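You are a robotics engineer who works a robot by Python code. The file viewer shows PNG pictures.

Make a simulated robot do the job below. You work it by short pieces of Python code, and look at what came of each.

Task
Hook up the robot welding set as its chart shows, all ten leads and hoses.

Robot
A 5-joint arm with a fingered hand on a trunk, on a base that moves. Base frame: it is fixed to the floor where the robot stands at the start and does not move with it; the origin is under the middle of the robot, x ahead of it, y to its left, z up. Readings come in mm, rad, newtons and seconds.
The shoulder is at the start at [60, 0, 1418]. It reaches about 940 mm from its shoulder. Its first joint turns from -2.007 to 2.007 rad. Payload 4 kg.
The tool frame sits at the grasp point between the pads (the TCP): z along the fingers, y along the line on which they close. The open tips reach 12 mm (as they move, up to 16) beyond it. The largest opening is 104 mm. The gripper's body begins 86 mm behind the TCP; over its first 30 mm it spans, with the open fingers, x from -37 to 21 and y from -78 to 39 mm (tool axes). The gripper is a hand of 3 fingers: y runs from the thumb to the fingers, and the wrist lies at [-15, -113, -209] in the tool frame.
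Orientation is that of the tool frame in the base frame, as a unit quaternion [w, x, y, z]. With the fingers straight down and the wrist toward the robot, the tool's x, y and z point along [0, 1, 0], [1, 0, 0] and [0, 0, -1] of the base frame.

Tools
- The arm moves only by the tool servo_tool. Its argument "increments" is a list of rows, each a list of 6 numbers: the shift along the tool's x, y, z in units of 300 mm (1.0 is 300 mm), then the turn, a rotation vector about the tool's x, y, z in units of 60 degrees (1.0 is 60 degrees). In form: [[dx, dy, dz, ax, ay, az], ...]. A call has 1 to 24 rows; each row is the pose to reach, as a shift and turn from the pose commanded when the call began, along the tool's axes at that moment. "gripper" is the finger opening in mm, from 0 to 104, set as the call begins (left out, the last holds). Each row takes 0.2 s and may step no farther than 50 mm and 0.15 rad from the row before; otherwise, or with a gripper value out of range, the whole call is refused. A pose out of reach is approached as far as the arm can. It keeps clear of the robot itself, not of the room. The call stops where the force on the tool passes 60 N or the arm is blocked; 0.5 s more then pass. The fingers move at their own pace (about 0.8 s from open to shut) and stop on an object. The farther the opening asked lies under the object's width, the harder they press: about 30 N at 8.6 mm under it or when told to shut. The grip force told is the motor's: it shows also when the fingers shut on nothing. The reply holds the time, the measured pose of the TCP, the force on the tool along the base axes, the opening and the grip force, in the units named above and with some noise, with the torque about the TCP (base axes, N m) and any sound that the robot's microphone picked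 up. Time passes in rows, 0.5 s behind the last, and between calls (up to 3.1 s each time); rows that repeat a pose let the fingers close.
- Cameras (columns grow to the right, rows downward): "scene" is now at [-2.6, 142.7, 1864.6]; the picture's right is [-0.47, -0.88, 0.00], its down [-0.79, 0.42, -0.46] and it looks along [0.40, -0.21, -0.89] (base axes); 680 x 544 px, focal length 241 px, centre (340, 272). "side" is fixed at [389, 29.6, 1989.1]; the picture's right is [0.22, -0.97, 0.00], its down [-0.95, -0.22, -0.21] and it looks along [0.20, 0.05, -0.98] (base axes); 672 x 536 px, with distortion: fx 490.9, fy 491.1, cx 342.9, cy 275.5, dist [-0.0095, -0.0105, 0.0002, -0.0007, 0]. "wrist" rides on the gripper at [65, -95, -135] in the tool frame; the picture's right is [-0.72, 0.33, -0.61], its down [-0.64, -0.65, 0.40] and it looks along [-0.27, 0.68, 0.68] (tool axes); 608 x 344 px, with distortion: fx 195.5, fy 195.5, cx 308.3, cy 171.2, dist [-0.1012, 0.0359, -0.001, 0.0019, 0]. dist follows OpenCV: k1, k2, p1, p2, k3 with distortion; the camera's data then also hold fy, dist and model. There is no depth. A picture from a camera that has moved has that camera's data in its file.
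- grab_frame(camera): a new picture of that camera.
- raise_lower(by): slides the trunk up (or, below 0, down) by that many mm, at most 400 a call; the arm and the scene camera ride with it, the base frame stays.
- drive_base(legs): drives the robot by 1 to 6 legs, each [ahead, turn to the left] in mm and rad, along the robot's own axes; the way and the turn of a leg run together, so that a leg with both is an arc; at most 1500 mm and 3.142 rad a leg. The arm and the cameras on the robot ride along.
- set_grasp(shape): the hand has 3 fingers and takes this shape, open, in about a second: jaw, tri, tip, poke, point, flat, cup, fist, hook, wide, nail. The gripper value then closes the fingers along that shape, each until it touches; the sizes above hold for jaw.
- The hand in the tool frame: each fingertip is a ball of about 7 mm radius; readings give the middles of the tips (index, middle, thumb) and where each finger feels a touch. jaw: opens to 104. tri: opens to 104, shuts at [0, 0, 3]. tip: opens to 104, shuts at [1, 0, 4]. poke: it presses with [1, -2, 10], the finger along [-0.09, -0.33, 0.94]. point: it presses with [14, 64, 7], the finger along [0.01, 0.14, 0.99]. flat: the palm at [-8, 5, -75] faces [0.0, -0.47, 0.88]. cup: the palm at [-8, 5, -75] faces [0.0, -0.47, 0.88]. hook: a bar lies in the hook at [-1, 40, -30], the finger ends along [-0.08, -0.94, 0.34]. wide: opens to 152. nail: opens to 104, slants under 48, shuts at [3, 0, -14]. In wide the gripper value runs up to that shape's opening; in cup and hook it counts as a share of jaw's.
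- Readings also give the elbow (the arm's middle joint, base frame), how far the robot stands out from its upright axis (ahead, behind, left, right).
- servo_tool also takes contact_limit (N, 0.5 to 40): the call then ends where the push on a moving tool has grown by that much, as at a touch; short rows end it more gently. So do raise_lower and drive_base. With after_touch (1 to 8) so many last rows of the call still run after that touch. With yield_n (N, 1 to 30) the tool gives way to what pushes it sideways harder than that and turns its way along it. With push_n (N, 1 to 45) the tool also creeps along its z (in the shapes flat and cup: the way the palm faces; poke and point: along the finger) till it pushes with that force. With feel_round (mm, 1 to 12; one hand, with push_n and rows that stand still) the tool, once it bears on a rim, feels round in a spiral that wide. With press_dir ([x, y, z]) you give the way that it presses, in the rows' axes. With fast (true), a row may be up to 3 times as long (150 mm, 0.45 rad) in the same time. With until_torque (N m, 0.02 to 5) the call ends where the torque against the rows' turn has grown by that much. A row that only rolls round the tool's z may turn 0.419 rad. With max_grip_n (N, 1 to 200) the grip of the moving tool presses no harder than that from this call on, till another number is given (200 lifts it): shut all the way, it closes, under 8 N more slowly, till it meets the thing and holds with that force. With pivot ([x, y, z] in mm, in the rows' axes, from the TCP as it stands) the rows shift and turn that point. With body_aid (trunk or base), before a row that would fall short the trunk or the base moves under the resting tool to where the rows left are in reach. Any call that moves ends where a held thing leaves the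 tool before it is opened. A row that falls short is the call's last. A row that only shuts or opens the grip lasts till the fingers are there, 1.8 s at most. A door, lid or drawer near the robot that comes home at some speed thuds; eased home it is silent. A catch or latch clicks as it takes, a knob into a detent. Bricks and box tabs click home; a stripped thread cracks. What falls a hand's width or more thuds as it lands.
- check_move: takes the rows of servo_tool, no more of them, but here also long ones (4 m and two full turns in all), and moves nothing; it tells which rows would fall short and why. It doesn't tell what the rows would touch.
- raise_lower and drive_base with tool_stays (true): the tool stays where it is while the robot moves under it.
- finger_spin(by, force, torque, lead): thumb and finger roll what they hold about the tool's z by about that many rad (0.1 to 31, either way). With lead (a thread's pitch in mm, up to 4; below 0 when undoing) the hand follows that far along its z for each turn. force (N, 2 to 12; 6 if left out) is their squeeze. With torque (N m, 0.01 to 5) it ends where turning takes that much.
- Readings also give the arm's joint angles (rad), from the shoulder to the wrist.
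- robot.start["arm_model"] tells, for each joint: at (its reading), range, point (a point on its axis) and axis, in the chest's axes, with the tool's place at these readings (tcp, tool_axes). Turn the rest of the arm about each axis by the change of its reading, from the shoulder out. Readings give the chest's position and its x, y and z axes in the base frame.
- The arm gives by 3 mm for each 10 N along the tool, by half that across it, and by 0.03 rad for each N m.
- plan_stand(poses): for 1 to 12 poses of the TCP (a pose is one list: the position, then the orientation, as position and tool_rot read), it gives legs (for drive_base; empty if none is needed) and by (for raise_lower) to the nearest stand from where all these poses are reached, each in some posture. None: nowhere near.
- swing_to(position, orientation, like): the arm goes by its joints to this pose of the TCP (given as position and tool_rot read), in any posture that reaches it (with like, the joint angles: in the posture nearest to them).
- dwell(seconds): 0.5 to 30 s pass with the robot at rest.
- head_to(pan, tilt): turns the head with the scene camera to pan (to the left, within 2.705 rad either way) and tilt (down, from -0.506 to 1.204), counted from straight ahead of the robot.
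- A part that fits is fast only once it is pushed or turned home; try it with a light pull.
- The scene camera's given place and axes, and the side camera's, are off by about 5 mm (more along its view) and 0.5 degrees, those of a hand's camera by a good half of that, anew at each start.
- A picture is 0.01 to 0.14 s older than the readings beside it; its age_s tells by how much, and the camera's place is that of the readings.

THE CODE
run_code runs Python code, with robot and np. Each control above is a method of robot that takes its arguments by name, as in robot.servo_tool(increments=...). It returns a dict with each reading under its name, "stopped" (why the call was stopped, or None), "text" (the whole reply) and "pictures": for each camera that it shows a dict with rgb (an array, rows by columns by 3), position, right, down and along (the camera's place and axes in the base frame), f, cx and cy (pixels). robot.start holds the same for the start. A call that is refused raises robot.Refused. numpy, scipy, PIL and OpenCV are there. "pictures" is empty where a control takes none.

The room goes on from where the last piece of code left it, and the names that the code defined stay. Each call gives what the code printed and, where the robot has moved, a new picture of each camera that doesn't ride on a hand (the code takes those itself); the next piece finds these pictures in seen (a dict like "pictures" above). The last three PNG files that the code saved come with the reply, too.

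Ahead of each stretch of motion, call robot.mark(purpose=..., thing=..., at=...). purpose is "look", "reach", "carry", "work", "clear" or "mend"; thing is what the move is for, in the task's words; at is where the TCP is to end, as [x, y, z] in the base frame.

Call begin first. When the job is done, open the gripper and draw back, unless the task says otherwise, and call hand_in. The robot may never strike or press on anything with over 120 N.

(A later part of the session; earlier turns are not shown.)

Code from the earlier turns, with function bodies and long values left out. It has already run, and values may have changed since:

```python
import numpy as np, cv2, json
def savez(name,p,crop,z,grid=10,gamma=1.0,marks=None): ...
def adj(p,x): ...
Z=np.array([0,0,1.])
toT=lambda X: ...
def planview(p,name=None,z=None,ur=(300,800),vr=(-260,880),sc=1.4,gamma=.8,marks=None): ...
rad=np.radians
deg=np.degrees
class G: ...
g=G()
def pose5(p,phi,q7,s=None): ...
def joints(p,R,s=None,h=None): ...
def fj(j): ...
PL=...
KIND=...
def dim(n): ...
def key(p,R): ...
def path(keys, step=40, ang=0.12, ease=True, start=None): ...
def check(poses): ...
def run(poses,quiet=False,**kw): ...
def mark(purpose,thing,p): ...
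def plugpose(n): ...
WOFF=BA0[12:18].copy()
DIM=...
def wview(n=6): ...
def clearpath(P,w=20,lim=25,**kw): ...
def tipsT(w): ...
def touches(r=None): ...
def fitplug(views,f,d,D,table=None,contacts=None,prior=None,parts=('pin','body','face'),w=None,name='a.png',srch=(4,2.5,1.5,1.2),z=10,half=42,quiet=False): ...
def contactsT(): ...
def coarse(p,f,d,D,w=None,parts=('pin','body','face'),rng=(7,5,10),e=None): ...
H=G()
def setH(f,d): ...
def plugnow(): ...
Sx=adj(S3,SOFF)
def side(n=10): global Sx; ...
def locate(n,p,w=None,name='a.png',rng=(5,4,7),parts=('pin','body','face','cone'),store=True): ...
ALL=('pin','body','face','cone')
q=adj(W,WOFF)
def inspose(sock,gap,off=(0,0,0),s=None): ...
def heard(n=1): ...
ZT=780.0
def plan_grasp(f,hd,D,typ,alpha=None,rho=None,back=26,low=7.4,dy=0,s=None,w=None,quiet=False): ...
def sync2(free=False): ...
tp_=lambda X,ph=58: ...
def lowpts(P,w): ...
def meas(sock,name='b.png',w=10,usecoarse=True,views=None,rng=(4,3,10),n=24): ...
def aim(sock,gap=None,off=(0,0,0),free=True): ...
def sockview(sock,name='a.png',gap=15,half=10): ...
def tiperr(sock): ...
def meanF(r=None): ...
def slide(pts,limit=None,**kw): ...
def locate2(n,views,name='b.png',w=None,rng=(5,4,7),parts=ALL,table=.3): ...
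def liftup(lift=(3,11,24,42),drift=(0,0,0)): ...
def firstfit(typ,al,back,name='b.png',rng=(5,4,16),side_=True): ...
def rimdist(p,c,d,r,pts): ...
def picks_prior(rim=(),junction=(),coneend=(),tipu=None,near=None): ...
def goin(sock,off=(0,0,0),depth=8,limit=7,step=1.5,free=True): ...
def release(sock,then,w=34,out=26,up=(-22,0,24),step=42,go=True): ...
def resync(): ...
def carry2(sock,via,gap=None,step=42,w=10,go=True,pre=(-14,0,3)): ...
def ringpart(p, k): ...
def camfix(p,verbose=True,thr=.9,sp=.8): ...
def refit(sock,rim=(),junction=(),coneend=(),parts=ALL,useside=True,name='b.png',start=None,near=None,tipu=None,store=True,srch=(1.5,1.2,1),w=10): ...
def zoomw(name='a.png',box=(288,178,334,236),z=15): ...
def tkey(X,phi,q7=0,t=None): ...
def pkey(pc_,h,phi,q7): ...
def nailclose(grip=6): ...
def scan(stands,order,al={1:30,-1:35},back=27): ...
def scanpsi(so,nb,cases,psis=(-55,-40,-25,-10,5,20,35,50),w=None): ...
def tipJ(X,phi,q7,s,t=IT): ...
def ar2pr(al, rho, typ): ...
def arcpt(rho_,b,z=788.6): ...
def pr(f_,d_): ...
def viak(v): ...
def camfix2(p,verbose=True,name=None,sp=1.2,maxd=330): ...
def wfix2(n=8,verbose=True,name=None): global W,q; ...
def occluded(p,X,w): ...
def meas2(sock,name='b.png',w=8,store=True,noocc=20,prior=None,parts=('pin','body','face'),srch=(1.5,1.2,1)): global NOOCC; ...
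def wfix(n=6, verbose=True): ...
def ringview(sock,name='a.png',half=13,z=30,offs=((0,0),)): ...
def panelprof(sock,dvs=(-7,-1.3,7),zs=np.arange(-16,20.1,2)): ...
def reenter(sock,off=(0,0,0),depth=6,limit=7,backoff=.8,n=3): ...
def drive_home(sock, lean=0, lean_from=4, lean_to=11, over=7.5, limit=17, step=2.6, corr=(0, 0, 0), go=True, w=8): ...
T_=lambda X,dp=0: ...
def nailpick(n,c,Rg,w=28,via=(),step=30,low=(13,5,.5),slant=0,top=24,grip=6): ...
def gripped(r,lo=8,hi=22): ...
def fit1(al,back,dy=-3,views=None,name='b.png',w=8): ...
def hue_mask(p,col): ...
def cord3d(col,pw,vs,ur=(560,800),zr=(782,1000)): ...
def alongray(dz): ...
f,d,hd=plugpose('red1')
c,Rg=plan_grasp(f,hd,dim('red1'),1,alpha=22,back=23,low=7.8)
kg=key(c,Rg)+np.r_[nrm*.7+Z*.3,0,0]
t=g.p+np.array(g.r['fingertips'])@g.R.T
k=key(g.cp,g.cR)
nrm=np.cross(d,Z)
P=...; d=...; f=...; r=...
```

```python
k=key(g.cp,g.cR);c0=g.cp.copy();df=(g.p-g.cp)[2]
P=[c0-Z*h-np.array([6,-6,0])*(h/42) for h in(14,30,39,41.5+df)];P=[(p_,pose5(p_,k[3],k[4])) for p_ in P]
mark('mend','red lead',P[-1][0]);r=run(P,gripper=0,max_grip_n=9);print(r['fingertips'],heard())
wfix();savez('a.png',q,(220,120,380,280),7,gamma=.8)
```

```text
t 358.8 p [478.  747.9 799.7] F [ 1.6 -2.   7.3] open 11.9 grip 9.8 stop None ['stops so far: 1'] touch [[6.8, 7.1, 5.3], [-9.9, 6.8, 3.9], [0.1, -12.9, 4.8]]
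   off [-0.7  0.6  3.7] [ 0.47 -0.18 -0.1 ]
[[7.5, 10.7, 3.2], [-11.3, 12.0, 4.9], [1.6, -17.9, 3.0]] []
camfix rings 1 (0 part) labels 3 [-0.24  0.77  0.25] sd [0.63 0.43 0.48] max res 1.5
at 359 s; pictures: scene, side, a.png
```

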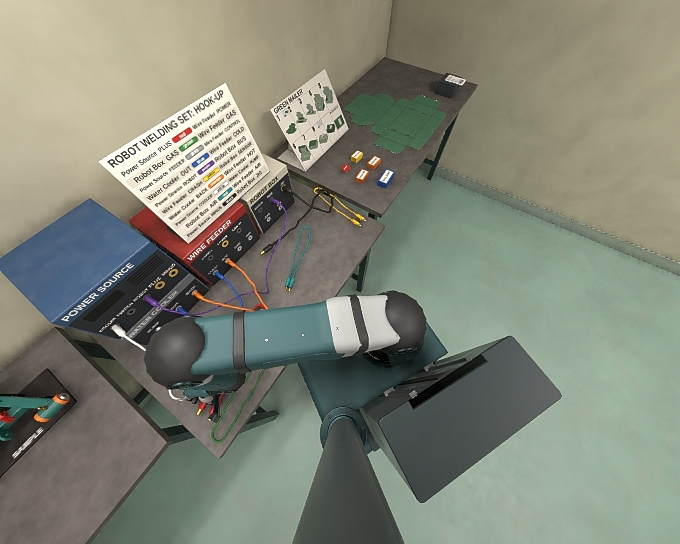

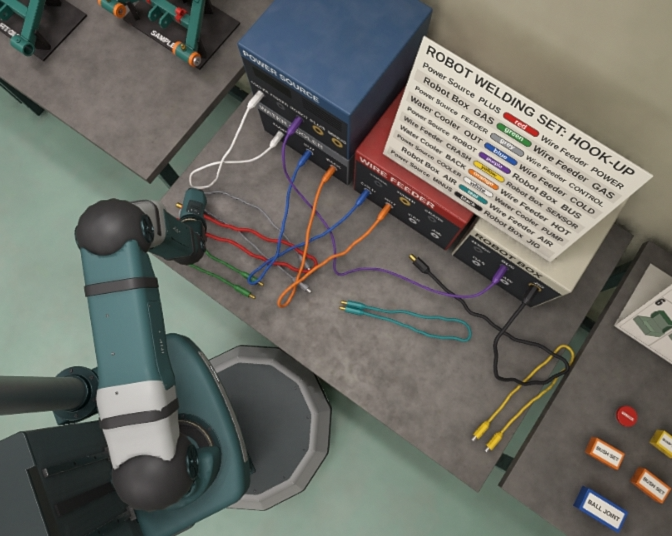

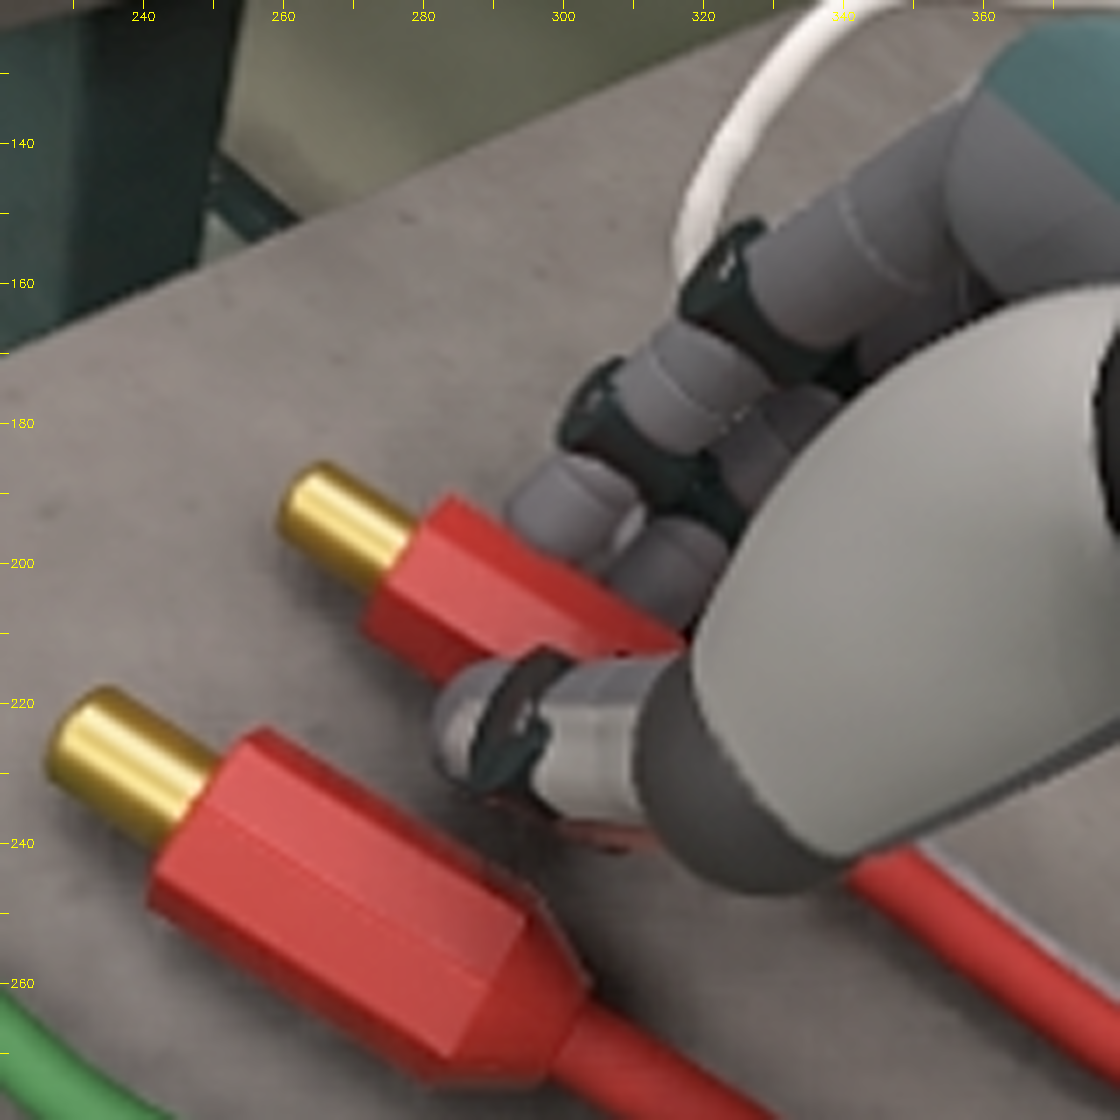

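```python
import inspect
print(DIM,KIND,PL)
print(g.r['text'])
wfix();side()
savez('a.png',q,(0,0,608,344),2,grid=20)
planview(Sx,'b.png')
```

```text
{'p': {'r': 10.2, 'pin': 18, 'pr': 6, 'ring': 15, 'L': 36, 'CL': 10, 'cr': 4.3, 'rb': 10.8, 'CE': 9, 'ce': 5.0}, 'h': {'r': 7.0, 'pin': 16, 'pr': 3.5, 'ring': 11.3, 'L': 36, 'CL': 10, 'cr': 3.2, 'rb': 7.5, 'CE': 8.5, 'ce': 4.0}, 'd': {'r': 7.9, 'pin': 12, 'pr': 4.5, 'ring': 11.7, 'L': 36, 'CL': 10, 'cr': 2.6, 'rb': 8.25, 'CE': 8.5, 'ce': 3.7}} {'black': 'p', 'red': 'p', 'blue': 'h', 'green': 'h', 'teal': 'h', 'orange': 'h', 'purple': 'd', 'grey': 'd', 'white': 'd', 'yellow': 'd'} {'black1': (700, 202, 85), 'black2': (664.9000000000001, 284.3, 92), 'purple1': (np.float64(684.7516522860383), np.float64(359.50835471345306), np.float64(-90.6184465166888)), 'purple2': (np.float64(702.6782669762107), np.float64(462.0296432385885), np.float64(-45.72105456599382)), 'blue1': (np.float64(601.1165098868662), np.float64(421.0350250236369), np.float64(-82.91264689196281)), 'blue2': (np.float64(581.0843507499907), np.float64(330.78675265552624), np.float64(-92.03690316268944)), 'green1': (424.4, 494.5, -85), 'green2': (386.4, 490.5, -85), 'grey1': (482.9, 390.5, -104), 'grey2': (446.4, 400.5, -104), 'teal1': (np.float64(440.7327881953064), np.float64(290.213527111818), np.float64(104.4551109777309)), 'teal2': (np.float64(425.493562201757), np.float64(295.67152725992366), np.float64(96.25850527021022)), 'orange1': (np.float64(464.9913890506543), np.float64(296.09172868878403), np.float64(60.63219432372595)), 'orange2': (np.float64(426.54352701549686), np.float64(444.9088971791505), np.float64(105.03153242799021)), 'white1': (np.float64(520.3566228825631), np.float64(246.03959131267683), np.float64(-38.65198282706127)), 'white2': (np.float64(537.9851812328495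), np.float64(-88.05408956324784), np.float64(-109.64753537673792)), 'yellow1': (424.9, -151.5, 177), 'yellow2': (427.4, -189.5, 177), 'red1': (np.float64(470.38709596214005), np.float64(769.516512629363), np.float64(102.45901200268234)), 'red2': (np.float64(432.4212387360417), np.float64(762.2645347509774), np.float64(102.43619560361496))}
t: 358.8
position: [724.0, 511.8, 799.7]
tool_rot: [-0.097, 0.697, 0.688, 0.175]
ft_force: [0.7, -2.4, 7.3]
wrist_torque: [0.1, -0.03, -0.01]
gripper_width: 11.9
finger_force: 9.8
shape: jaw
fingertips: [[7.5, 10.7, 3.2], [-11.3, 12.0, 4.9], [1.6, -17.9, 3.0]]
touch: [[6.8, 7.1, 5.3], [-9.9, 6.8, 3.9], [0.1, -12.9, 4.8]]
joint angles: [-1.278, 1.218, 0.0, 1.81, 0.0, -0.723, 0.536]
elbow: [519.2, 394.7, 1320.7]
joints allow a turn about the tool's z of: [0.0, 0.0]
trunk travel left (down, up): [-753.0, 237.0]
robot x, y, heading: [178.8, 312.8, -0.892]
stands out: [286.0, 286.0, 584.0, 326.0]
chest position: [172.8, 314.1, 1239.8]
chest axes: [[0.631, -0.7757, 0.0], [0.7757, 0.631, 0.0003], [-0.0002, -0.0002, 1.0]]
head pan, tilt: [-0.489, 1.098]
stops so far: 1
camfix rings 1 (0 part) labels 3 [-0.24  0.77  0.25] sd [0.63 0.43 0.48] max res 1.5
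at 359 s; pictures: a.png, b.png
```

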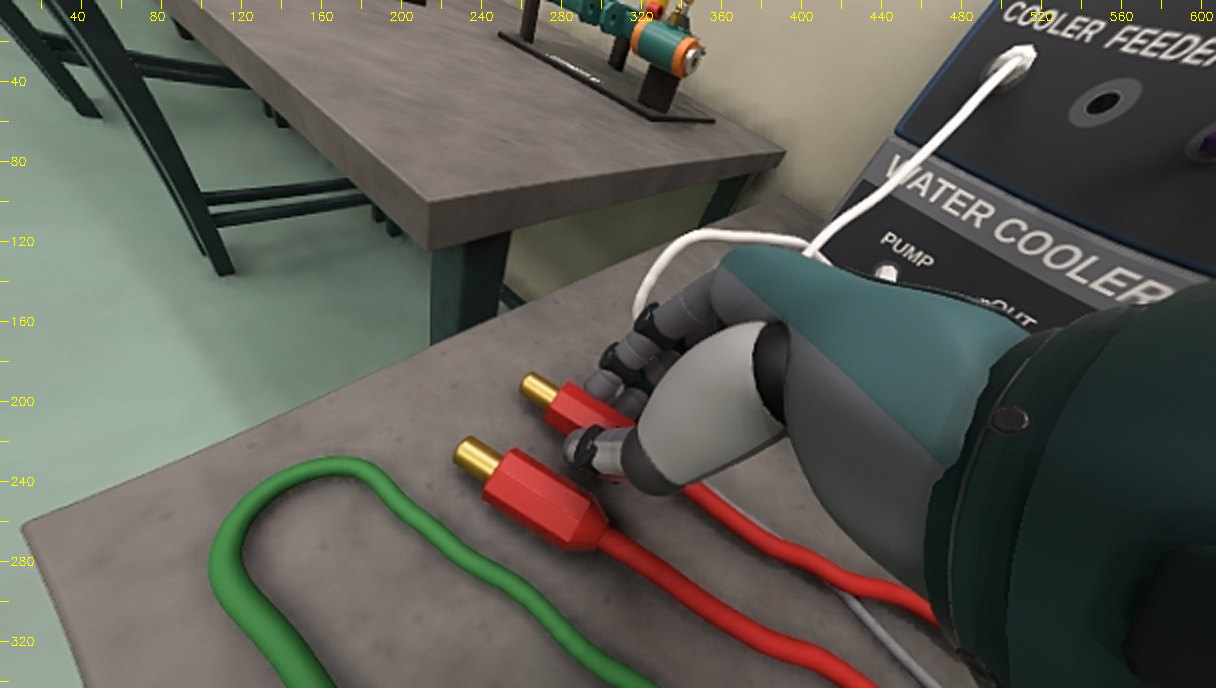

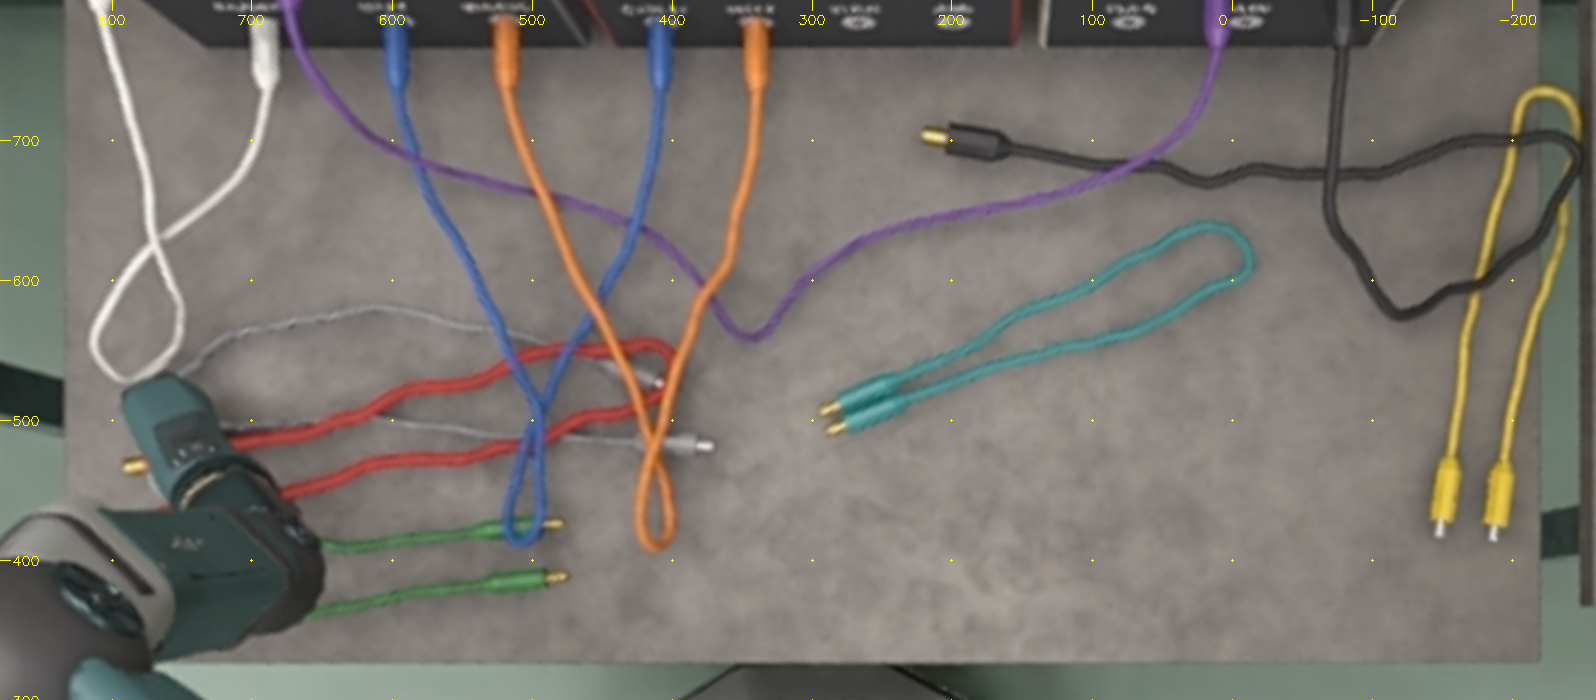

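```python
PL['red1']=(469,770,106)
f,d=locate('red1',q,w=12,name='a.png',rng=(5,4,8),parts=('pin','body','face'))
print(PL['red1'])
tp=np.array(g.r['fingertips']);print('tips T',(g.p+tp@g.R.T).round(1), 'rel', [(round(float((t-f)@d),1),round(float(np.cross(d,t-f)[2]),1),round(float(t[2]-ZT),1)) for t in (g.p+tp@g.R.T)])
for al in (10,13,15):
    c,R=plan_grasp(f,np.arctan2(d[1],d[0]),dim('red1'),1,alpha=al,rho=0.5,back=23,low=7.3)
    print(c.round(1),deg(key(c,R)[3:]).round(1),lowpts([(c,R)],27))
print(deg(key(g.cp,g.cR)[3:]))
```

```text
face [471.1 770.1 790.1] heading 102.9 pitch -0.3 rb 11.0 n [44] rms 0.62 sd [0.2 0.2 0.2 0.7 0.5 0.1]
(np.float64(471.1436170539199), np.float64(770.1319990887805), np.float64(102.92953861505167))
tips T [[484.9 759.  799.9]
 [492.8 744.1 791.4]
 [460.3 744.  794.8]] rel [(-14.0, -10.9, 19.9), (-30.2, -15.3, 11.4), (-23.1, 16.4, 14.8)]
alpha 10.0 rho 0.5 turn 19.5 D507 r444 radial45 j1 74 j2 1.19 j4 1.73 j6 -0.45 roll16 pitch51 tips along [-11.2 -26.8 -28.1] height [9.9 7.3 8.9]
[476.3 747.7 792. ] [51.4 16.1] [0]
alpha 13.0 rho 0.5 turn 15.7 D505 r439 radial45 j1 74 j2 1.19 j4 1.74 j6 -0.48 roll21 pitch51 tips along [-12.  -27.8 -26.8] height [10.8  7.3  9.5]
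[476.3 747.7 792.5] [50.6 20.8] [0]
alpha 15.0 rho 0.5 turn 13.2 D503 r436 radial45 j1 74 j2 1.19 j4 1.75 j6 -0.50 roll24 pitch50 tips along [-12.6 -28.5 -26. ] height [11.4  7.3  9.8]
[476.3 747.7 792.8] [50.  23.7] [0]
[42.487 30.355]
at 359 s; pictures: a.png
```

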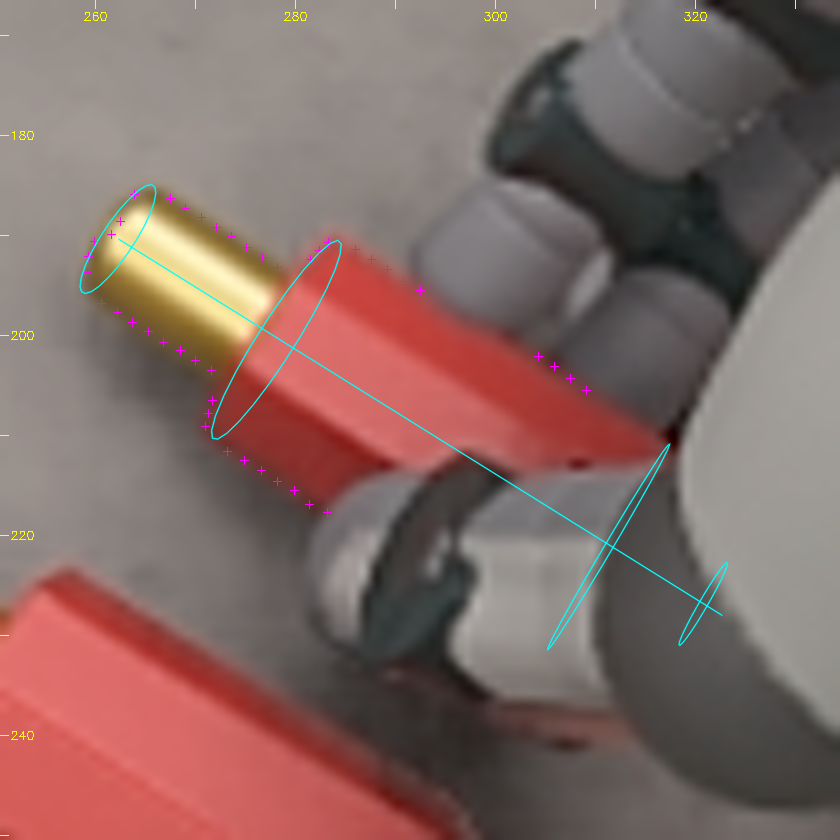

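```python
Hs=(H.f.copy(),H.d.copy());H.tilt=0
for al in (8,11,13,15,18):
  for back in (21,24):
    a=rad(al);H.d=np.array([np.cos(a),0,np.sin(a)]);H.f=np.array([0,-2,3.])+back*H.d
    p1,R1=inspose('PS_PLUS',0);print(al,back,fj(joints(p1,R1)),clearpath([(p1,R1)],17,25))
H.f,H.d=Hs
```

```text
8 21 D632 r631 radial16 j1 44 j2 1.05 j4 1.10 j6 0.88 roll111 pitch83 {'PS': (5.9, 2, 0), 'PS_ROBOT': (24.1, 18, 0)}
8 24 D629 r628 radial16 j1 45 j2 1.04 j4 1.12 j6 0.87 roll111 pitch83 {'PS': (8.9, 2, 0), 'PS_ROBOT': (24.1, 18, 0)}
11 21 D621 r620 radial16 j1 45 j2 1.02 j4 1.17 j6 0.80 roll113 pitch81 {'PS': (6.4, 2, 0), 'PS_ROBOT': (24.3, 18, 0)}
11 24 D618 r617 radial16 j1 45 j2 1.01 j4 1.19 j6 0.79 roll113 pitch81 {'PS': (9.4, 2, 0), 'PS_ROBOT': (24.3, 18, 0)}
13 21 D614 r613 radial16 j1 45 j2 1.00 j4 1.21 j6 0.74 roll114 pitch79 {'PS': (6.8, 2, 0), 'PS_ROBOT': (24.4, 18, 0)}
13 24 D611 r610 radial16 j1 45 j2 0.99 j4 1.23 j6 0.73 roll114 pitch79 {'PS': (9.8, 2, 0), 'PS_ROBOT': (24.4, 18, 0)}
15 21 D607 r606 radial16 j1 45 j2 0.98 j4 1.25 j6 0.69 roll115 pitch78 {'PS': (7.2, 2, 0), 'PS_ROBOT': (24.6, 18, 0)}
15 24 D604 r603 radial16 j1 45 j2 0.97 j4 1.27 j6 0.68 roll116 pitch78 {'PS': (10.2, 2, 0), 'PS_ROBOT': (24.6, 18, 0)}
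18 21 D596 r595 radial16 j1 45 j2 0.96 j4 1.31 j6 0.61 roll118 pitch75 {'PS': (7.7, 2, 0), 'PS_ROBOT': (24.8, 18, 0)}
18 24 D594 r593 radial16 j1 45 j2 0.95 j4 1.33 j6 0.60 roll118 pitch75 {'PS': (10.7, 2, 0), 'PS_ROBOT': (24.8, 18, 0)}
at 359 s; pictures: none, as the robot has not moved
```

```python
f,d,hd=plugpose('red1')
c,Rg=plan_grasp(f,hd,dim('red1'),1,alpha=12,rho=0.5,back=22,low=7.6,dy=.5)
print('cp',g.cp.round(1),'p',g.p.round(1),'off',g.off.round(1))
kc=key(g.cp,g.cR);kg=key(c,Rg);kc[2]+=1.5
ks=[kc,kc+(kg-kc)*[.35,.35,.1,.35,.35],kc+(kg-kc)*[.7,.7,.35,.7,.7],kc+(kg-kc)*[1,1,.7,1,1],kg]
P=[(k[:3],pose5(k[:3],k[3],k[4])) for k in ks];print(check(P),lowpts(P,27))
mark('mend','red lead',c)
r=run(P,gripper=27,max_grip_n=200)
wfix();tp=np.array(g.r['fingertips']);print(tp,'rel', [(round(float((t-f)@d),1),round(float(np.cross(d,t-f)[2]),1),round(float(t[2]-ZT),1)) for t in (g.p+tp@g.R.T)])
savez('a.png',q,(200,130,400,290),5,grid=10)
```

```text
alpha 12.0 rho 0.5 turn 17.0 D506 r442 radial45 j1 74 j2 1.19 j4 1.74 j6 -0.47 roll19 pitch51 tips along [-10.6 -26.3 -26.1] height [10.8  7.6  9.6]
cp [478.7 747.2 796. ] p [477.7 747.6 798.9] off [ 1.3 -0.4 -0.7]
every row is in reach
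fingertips at the last pose, as now bent (base frame): [[733.0, 523.0, 791.0], [737.0, 506.0, 786.0], [705.0, 513.0, 790.0]] [5, 5, 3, 2, 0]
t 360.2 p [475.7 747.4 795.9] F [-0.  -0.4  4.8] open 27.1 grip 0.1 stop None ['stops so far: 1'] touch [None, None, None]
   off [-0.7 -1.5  3.3] [-0.11 -0.22  0.05]
camfix: no landmarks
[[  6.5  20.8   4.1]
 [-11.1  20.1   3.3]
 [ -0.6 -21.4   2.7]] rel [(-10.3, -18.2, 13.8), (-27.1, -22.7, 11.0), (-29.6, 20.0, 13.3)]
at 360 s; pictures: scene, side, a.png
```

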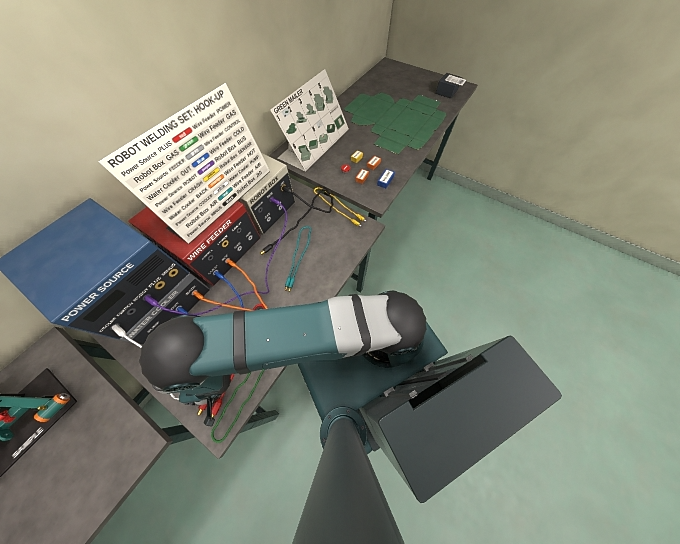

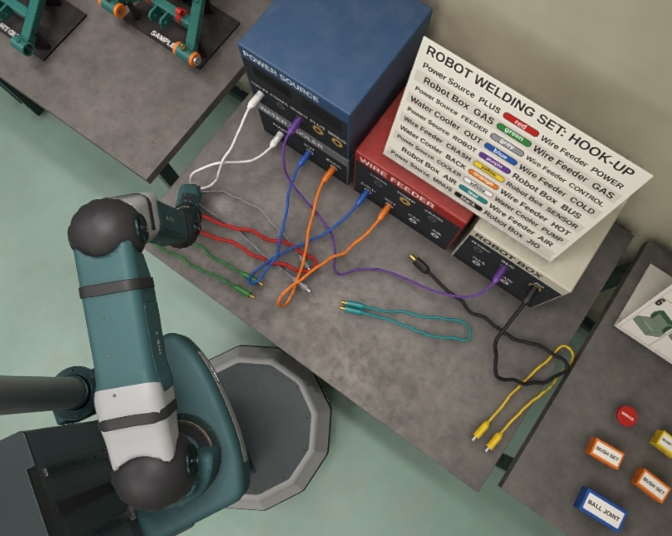

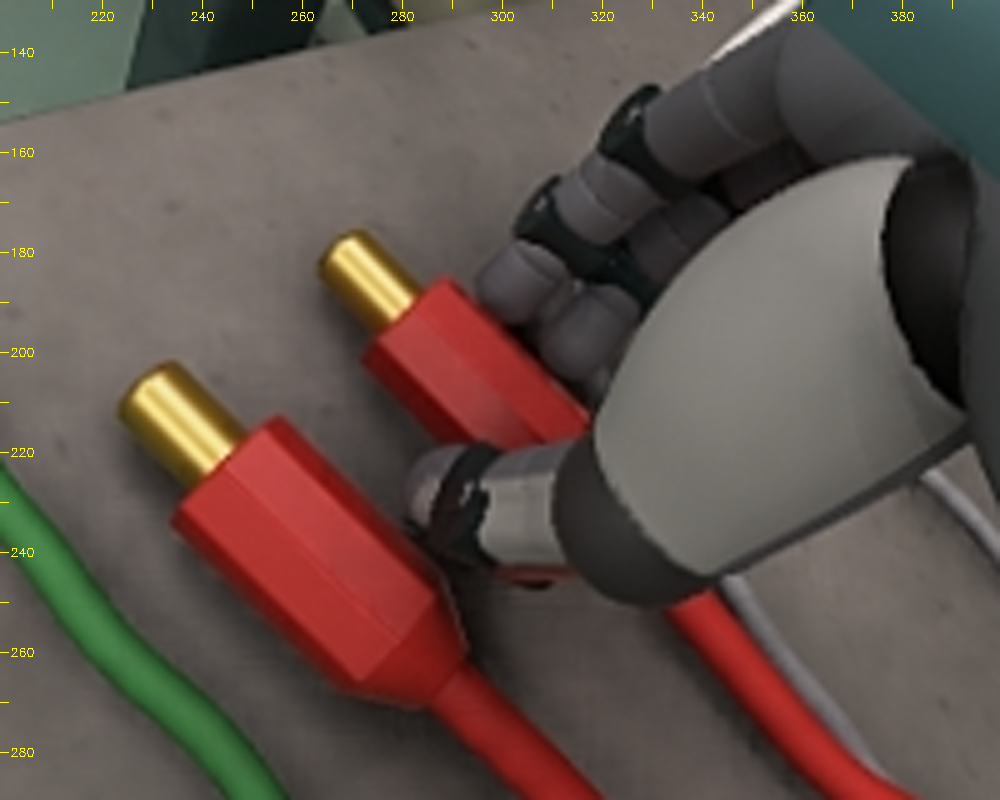

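```python
W=wview(24);q=adj(W,WOFF);side(24)
savez('a.png',q,(280,160,420,300),7,grid=10,gamma=.6)
planview(Sx,'b.png',z=ZT+3,ur=(400,620),vr=(600,860),sc=4)
print(meanF() if 'mean' in g.r['text'] else '', g.r['text'])
```

```text
t: 360.2
position: [723.3, 512.1, 795.7]
tool_rot: [-0.075, 0.654, 0.75, 0.072]
ft_force: [-0.2, -0.4, 4.8]
wrist_torque: [-0.03, -0.12, -0.04]
gripper_width: 27.1
finger_force: 0.1
shape: jaw
fingertips: [[6.5, 20.8, 4.1], [-11.1, 20.1, 3.3], [-0.6, -21.4, 2.7]]
joint angles: [-1.288, 1.182, 0.0, 1.745, 0.0, -0.468, 0.333]
elbow: [512.8, 394.7, 1335.5]
joints allow a turn about the tool's z of: [0.0, 0.0]
trunk travel left (down, up): [-753.0, 237.0]
robot x, y, heading: [178.8, 312.8, -0.892]
stands out: [286.0, 286.0, 598.0, 326.0]
chest position: [172.9, 314.3, 1239.7]
chest axes: [[0.6312, -0.7756, 0.0001], [0.7756, 0.6312, 0.0001], [-0.0002, 0.0, 1.0]]
head pan, tilt: [-0.489, 1.098]
stops so far: 1
at 360 s; pictures: a.png, b.png
```

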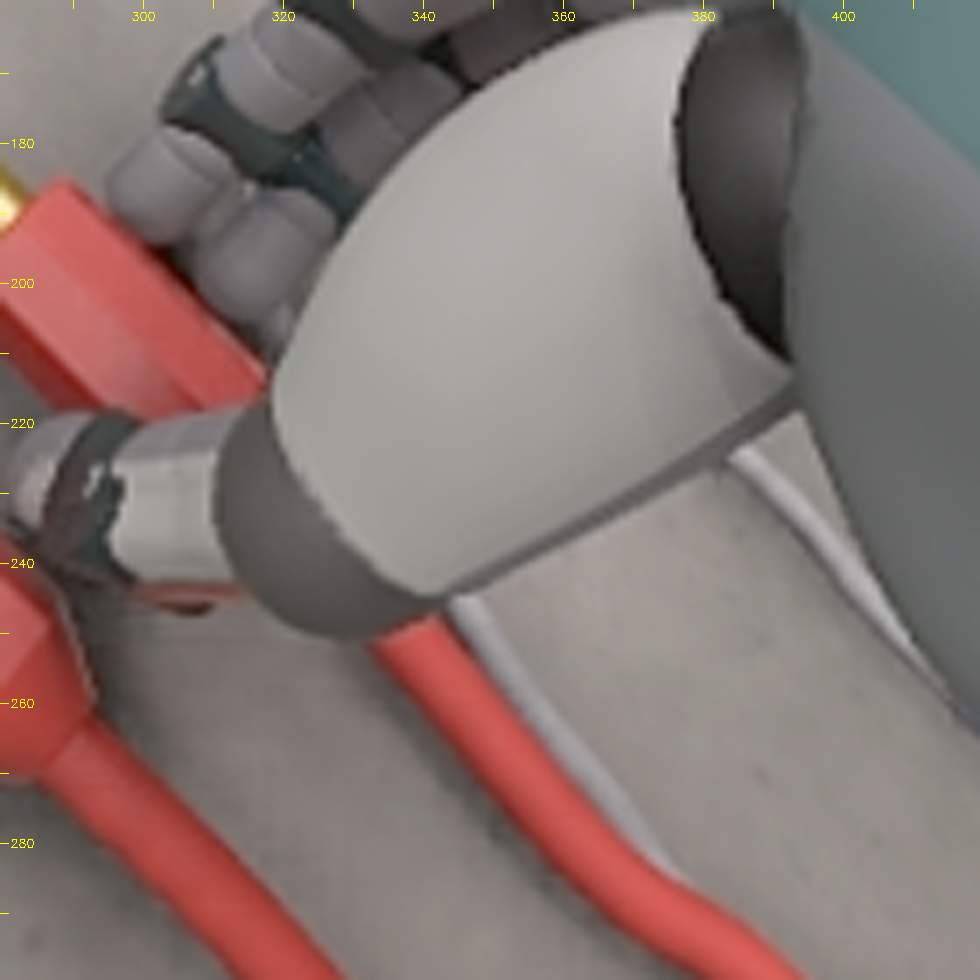

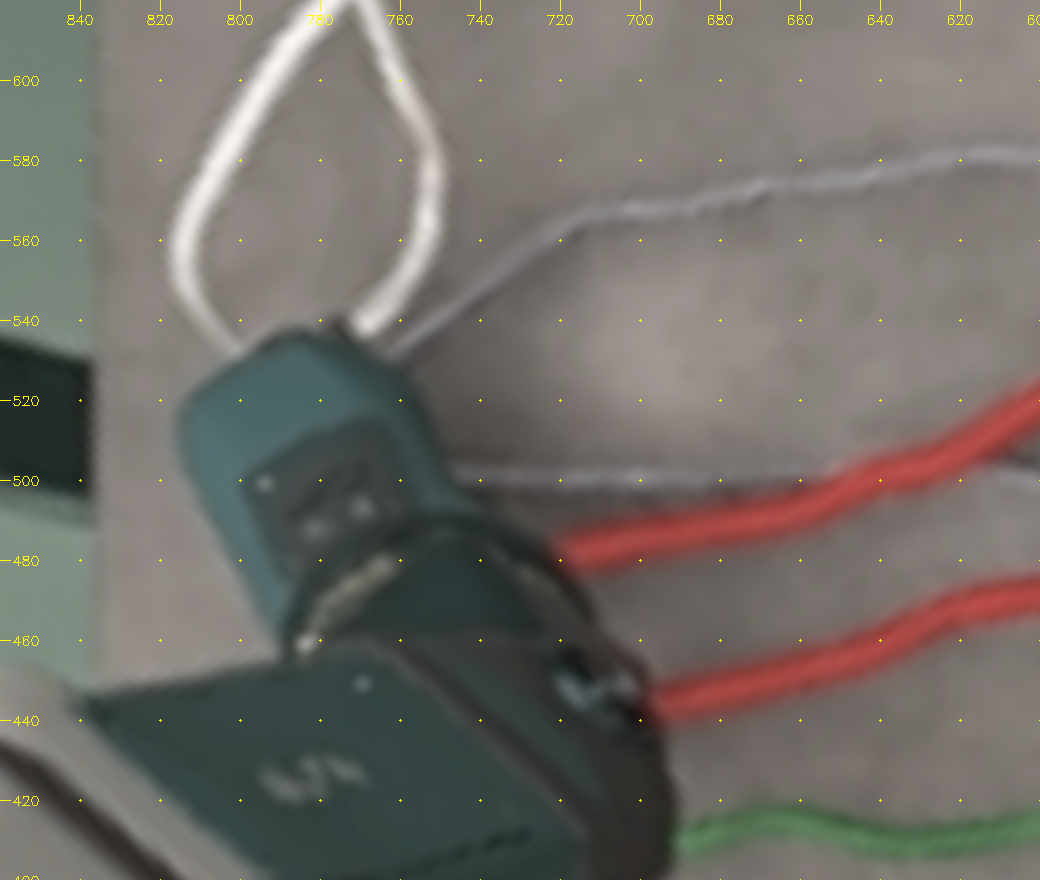

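```python
c,Rg=plan_grasp(f,hd,dim('red1'),1,alpha=8.5,rho=4.5,back=21.5,low=7.6,dy=0)
t_=c+tipsT(27)@Rg.T;c[2]+=ZT+8.6-t_[1,2];t_=c+tipsT(27)@Rg.T;print(t_.round(1))
kc=key(g.cp,g.cR);kg=key(c,Rg)
P=[(k[:3],pose5(k[:3],k[3],k[4])) for k in [kc+(kg-kc)*.6,kg]];print(check(P),lowpts(P,27))
mark('mend','red lead',c)
r=run(P)
tp=np.array(g.r['fingertips']);rel=lambda:[(round(float((t-f)@d),1),round(float(np.cross(d,t-f)[2]),1),round(float(t[2]-ZT),1)) for t in (g.p+np.array(g.r['fingertips'])@g.R.T)]
print(rel())
if rel()[2][2]<11.8 and rel()[0][2]<13.8:
    r=run([(g.cp,g.cR)]*3,gripper=0,max_grip_n=200);print(r['fingertips'],rel())
W=wview(8);q=adj(W,WOFF);savez('a.png',q,(200,130,400,290),5,grid=10)
```

```text
alpha 8.5 rho 4.5 turn 22.5 D501 r433 radial46 j1 74 j2 1.20 j4 1.76 j6 -0.55 roll13 pitch48 tips along [ -9.  -24.3 -27.5] height [10.9  8.7  7.6]
[[488.8 766.2 790.8]
 [498.6 752.8 788.6]
 [458.9 737.8 787. ]]
every row is in reach
fingertips at the last pose, as now bent (base frame): [[742.0, 525.0, 791.0], [745.0, 509.0, 789.0], [701.0, 509.0, 787.0]] [0, -1]
t 361.1 p [473.9 748.  793.8] F [ 0.2 -1.8  5.8] open 26.1 grip 0.1 stop None ['stops so far: 1'] touch [None, None, [-6.0, -23.7, 10.3]]
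   off [-1.9 -1.1  2.2] [-0.19  0.22 -0.17]
[(-7.7, -14.4, 12.2), (-23.2, -22.3, 8.5), (-30.6, 21.5, 9.9)]
t 362.4 p [474.5 748.8 792.8] F [-0.6 -0.7  3.1] open 15.0 grip 29.6 stop None ['mean force: [-0.56, -0.93, 5.02]', 'stops so far: 1'] touch [[9.1, 10.9, 3.9], [-8.6, 6.8, 3.7], [-2.1, -14.4, 2.9]]
   off [-1.2 -0.2  1.2] [-0.17  0.17 -0.09]
[[7.9, 15.6, 3.4], [-9.5, 11.2, 3.6], [1.0, -18.3, 3.4]] [(-7.9, -9.9, 11.7), (-25.3, -12.6, 8.6), (-27.0, 18.7, 8.2)]
at 362 s; pictures: scene, side, a.png
```

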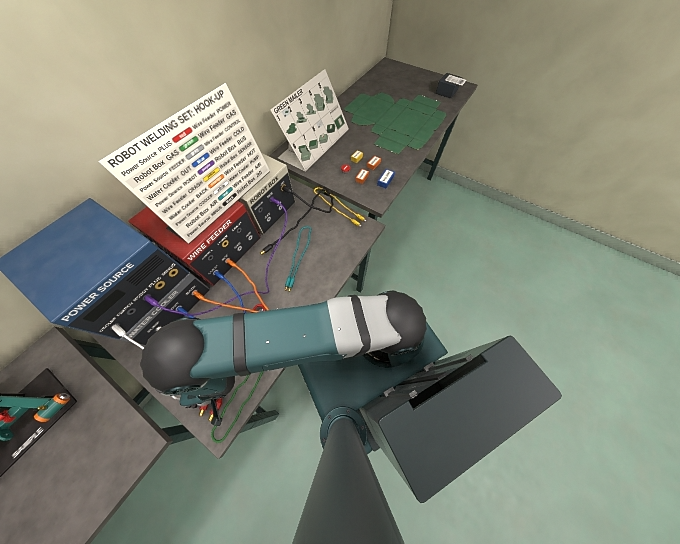

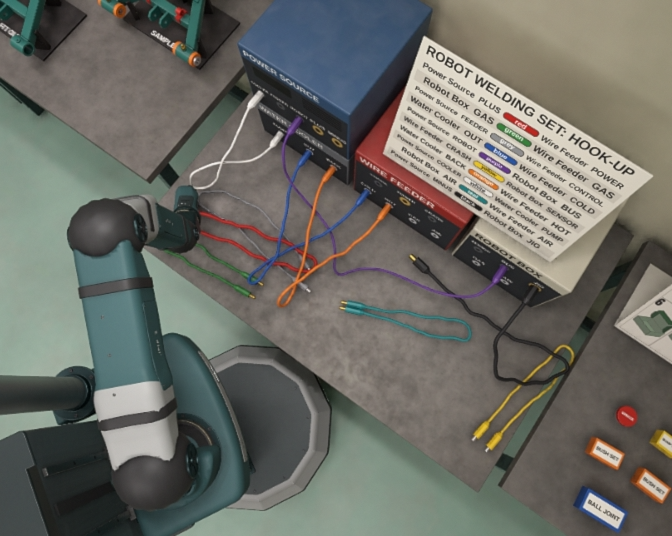

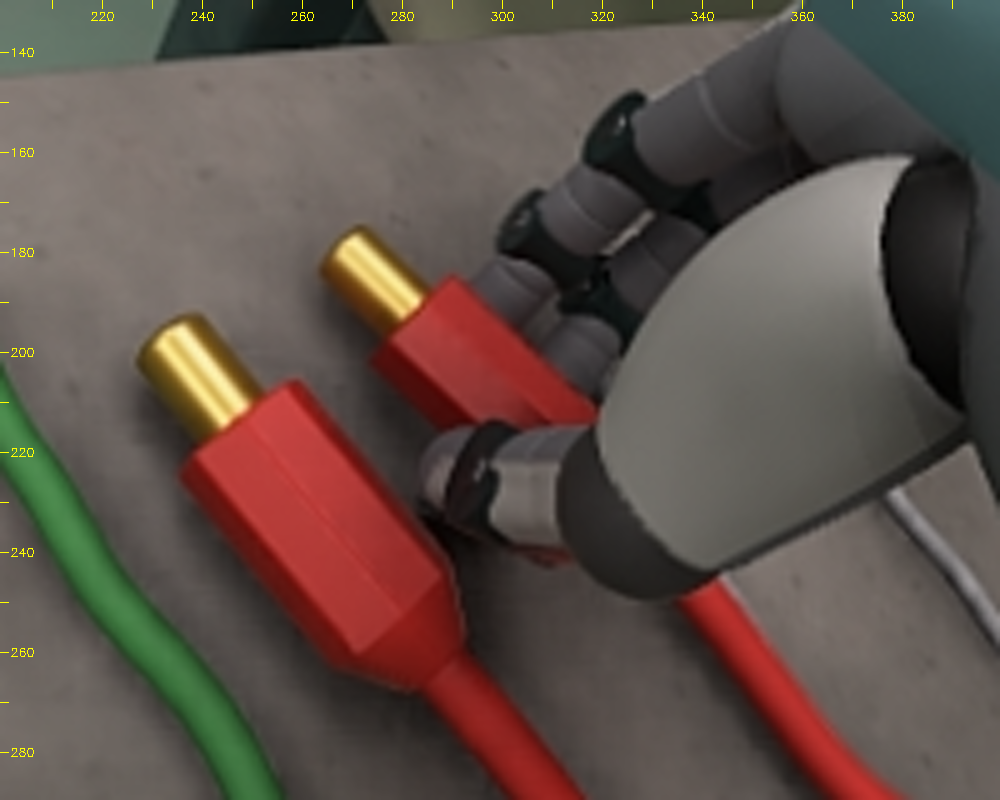

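```python
sync2()
r=liftup(lift=(3,11,24,42),drift=(4,-6,0))
wfix();side();
tt=touches();print(tt)
savez('a.png',q,(200,130,400,290),5,grid=10)
```

```text
t 364.2 p [479.5 742.2 833.9] F [-0.6 -0.  -1.3] open 13.5 grip 29.9 stop None ['stops so far: 1'] touch [[8.2, 10.3, 3.7], [-9.6, 6.4, 4.7], [-1.5, -12.5, 2.8]]
   off [-0.1 -0.8  0.5] [-0.19  0.05 -0.05]
[[6.7, 13.7, 3.5], [-10.5, 10.4, 3.5], [-1.9, -17.6, 2.9]]
camfix: no landmarks
[array([ 8.2, 10.3,  3.7]), array([-9.6,  6.4,  4.7]), array([ -1.5, -12.5,   2.8])]
at 364 s; pictures: scene, side, a.png
```

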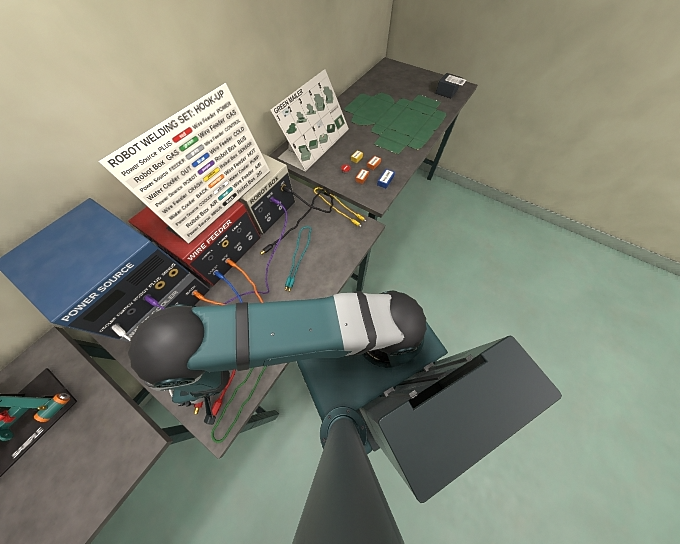

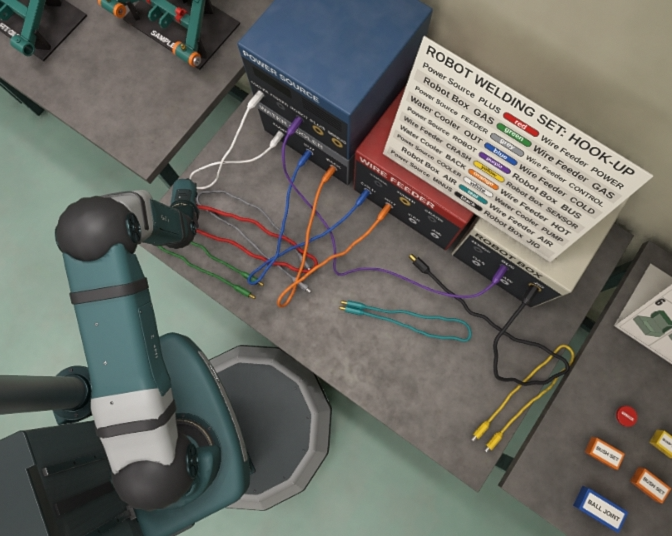

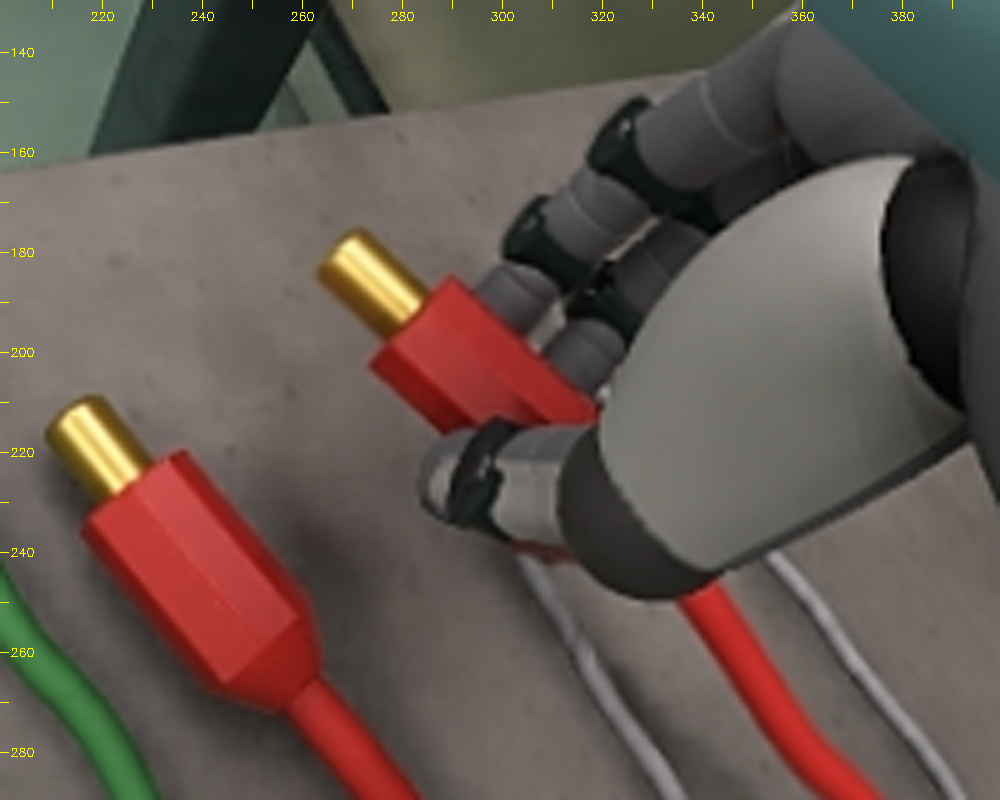

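```python
H.d=np.array([np.cos(rad(8))*np.cos(rad(12)),np.cos(rad(8))*np.sin(rad(12)),np.sin(rad(8))]);H.f=np.array([0,-2,3.])+21*H.d
f,d=plugnow();D_=dim('red1')
f1,d1=coarse(q,f,d,D_,15,('pin','body','face'),(4,3,6),e=np.cross(d,f-toT(q['position'])))
f2,d2=fitplug([q],f1,d1,D_,contacts=contactsT(),w=15,srch=(2,1.5,1.2,1),parts=('pin','body','face'),name='a.png');setH(f2,d2)
print(H.f.round(1),H.d.round(3),[(round(float((t-H.f)@H.d),1)) for t in touches()])
p1,R1=inspose('PS_PLUS',0);print(fj(joints(p1,R1)),clearpath([(p1,R1)],15,30),p1.round(1),deg(key(p1,R1)[3:]),deg(key(g.cp,g.cR)[3:]))
planview(Sx,'b.png',ur=(320,800),vr=(280,860),sc=2.2)
```

```text
face [471.1 762.6 829.1] heading 111.3 pitch -3.0 rb 11.1 n [53] rms 0.44 sd [0.6 0.2 0.8 1.3 1.6 0.1]
[20.9  3.3  8.6] [0.951 0.228 0.21 ] [-11.5, -29.1, -26.1]
D589 r588 radial16 j1 44 j2 0.94 j4 1.35 j6 0.53 roll103 pitch72 {'PS': (1.1, 4, 0), 'PS_ROBOT': (25.7, 18, 0)} [744.6 540.1 985.9] [ 71.583 102.854] [47.744 12.665]
at 364 s; pictures: a.png, b.png
```

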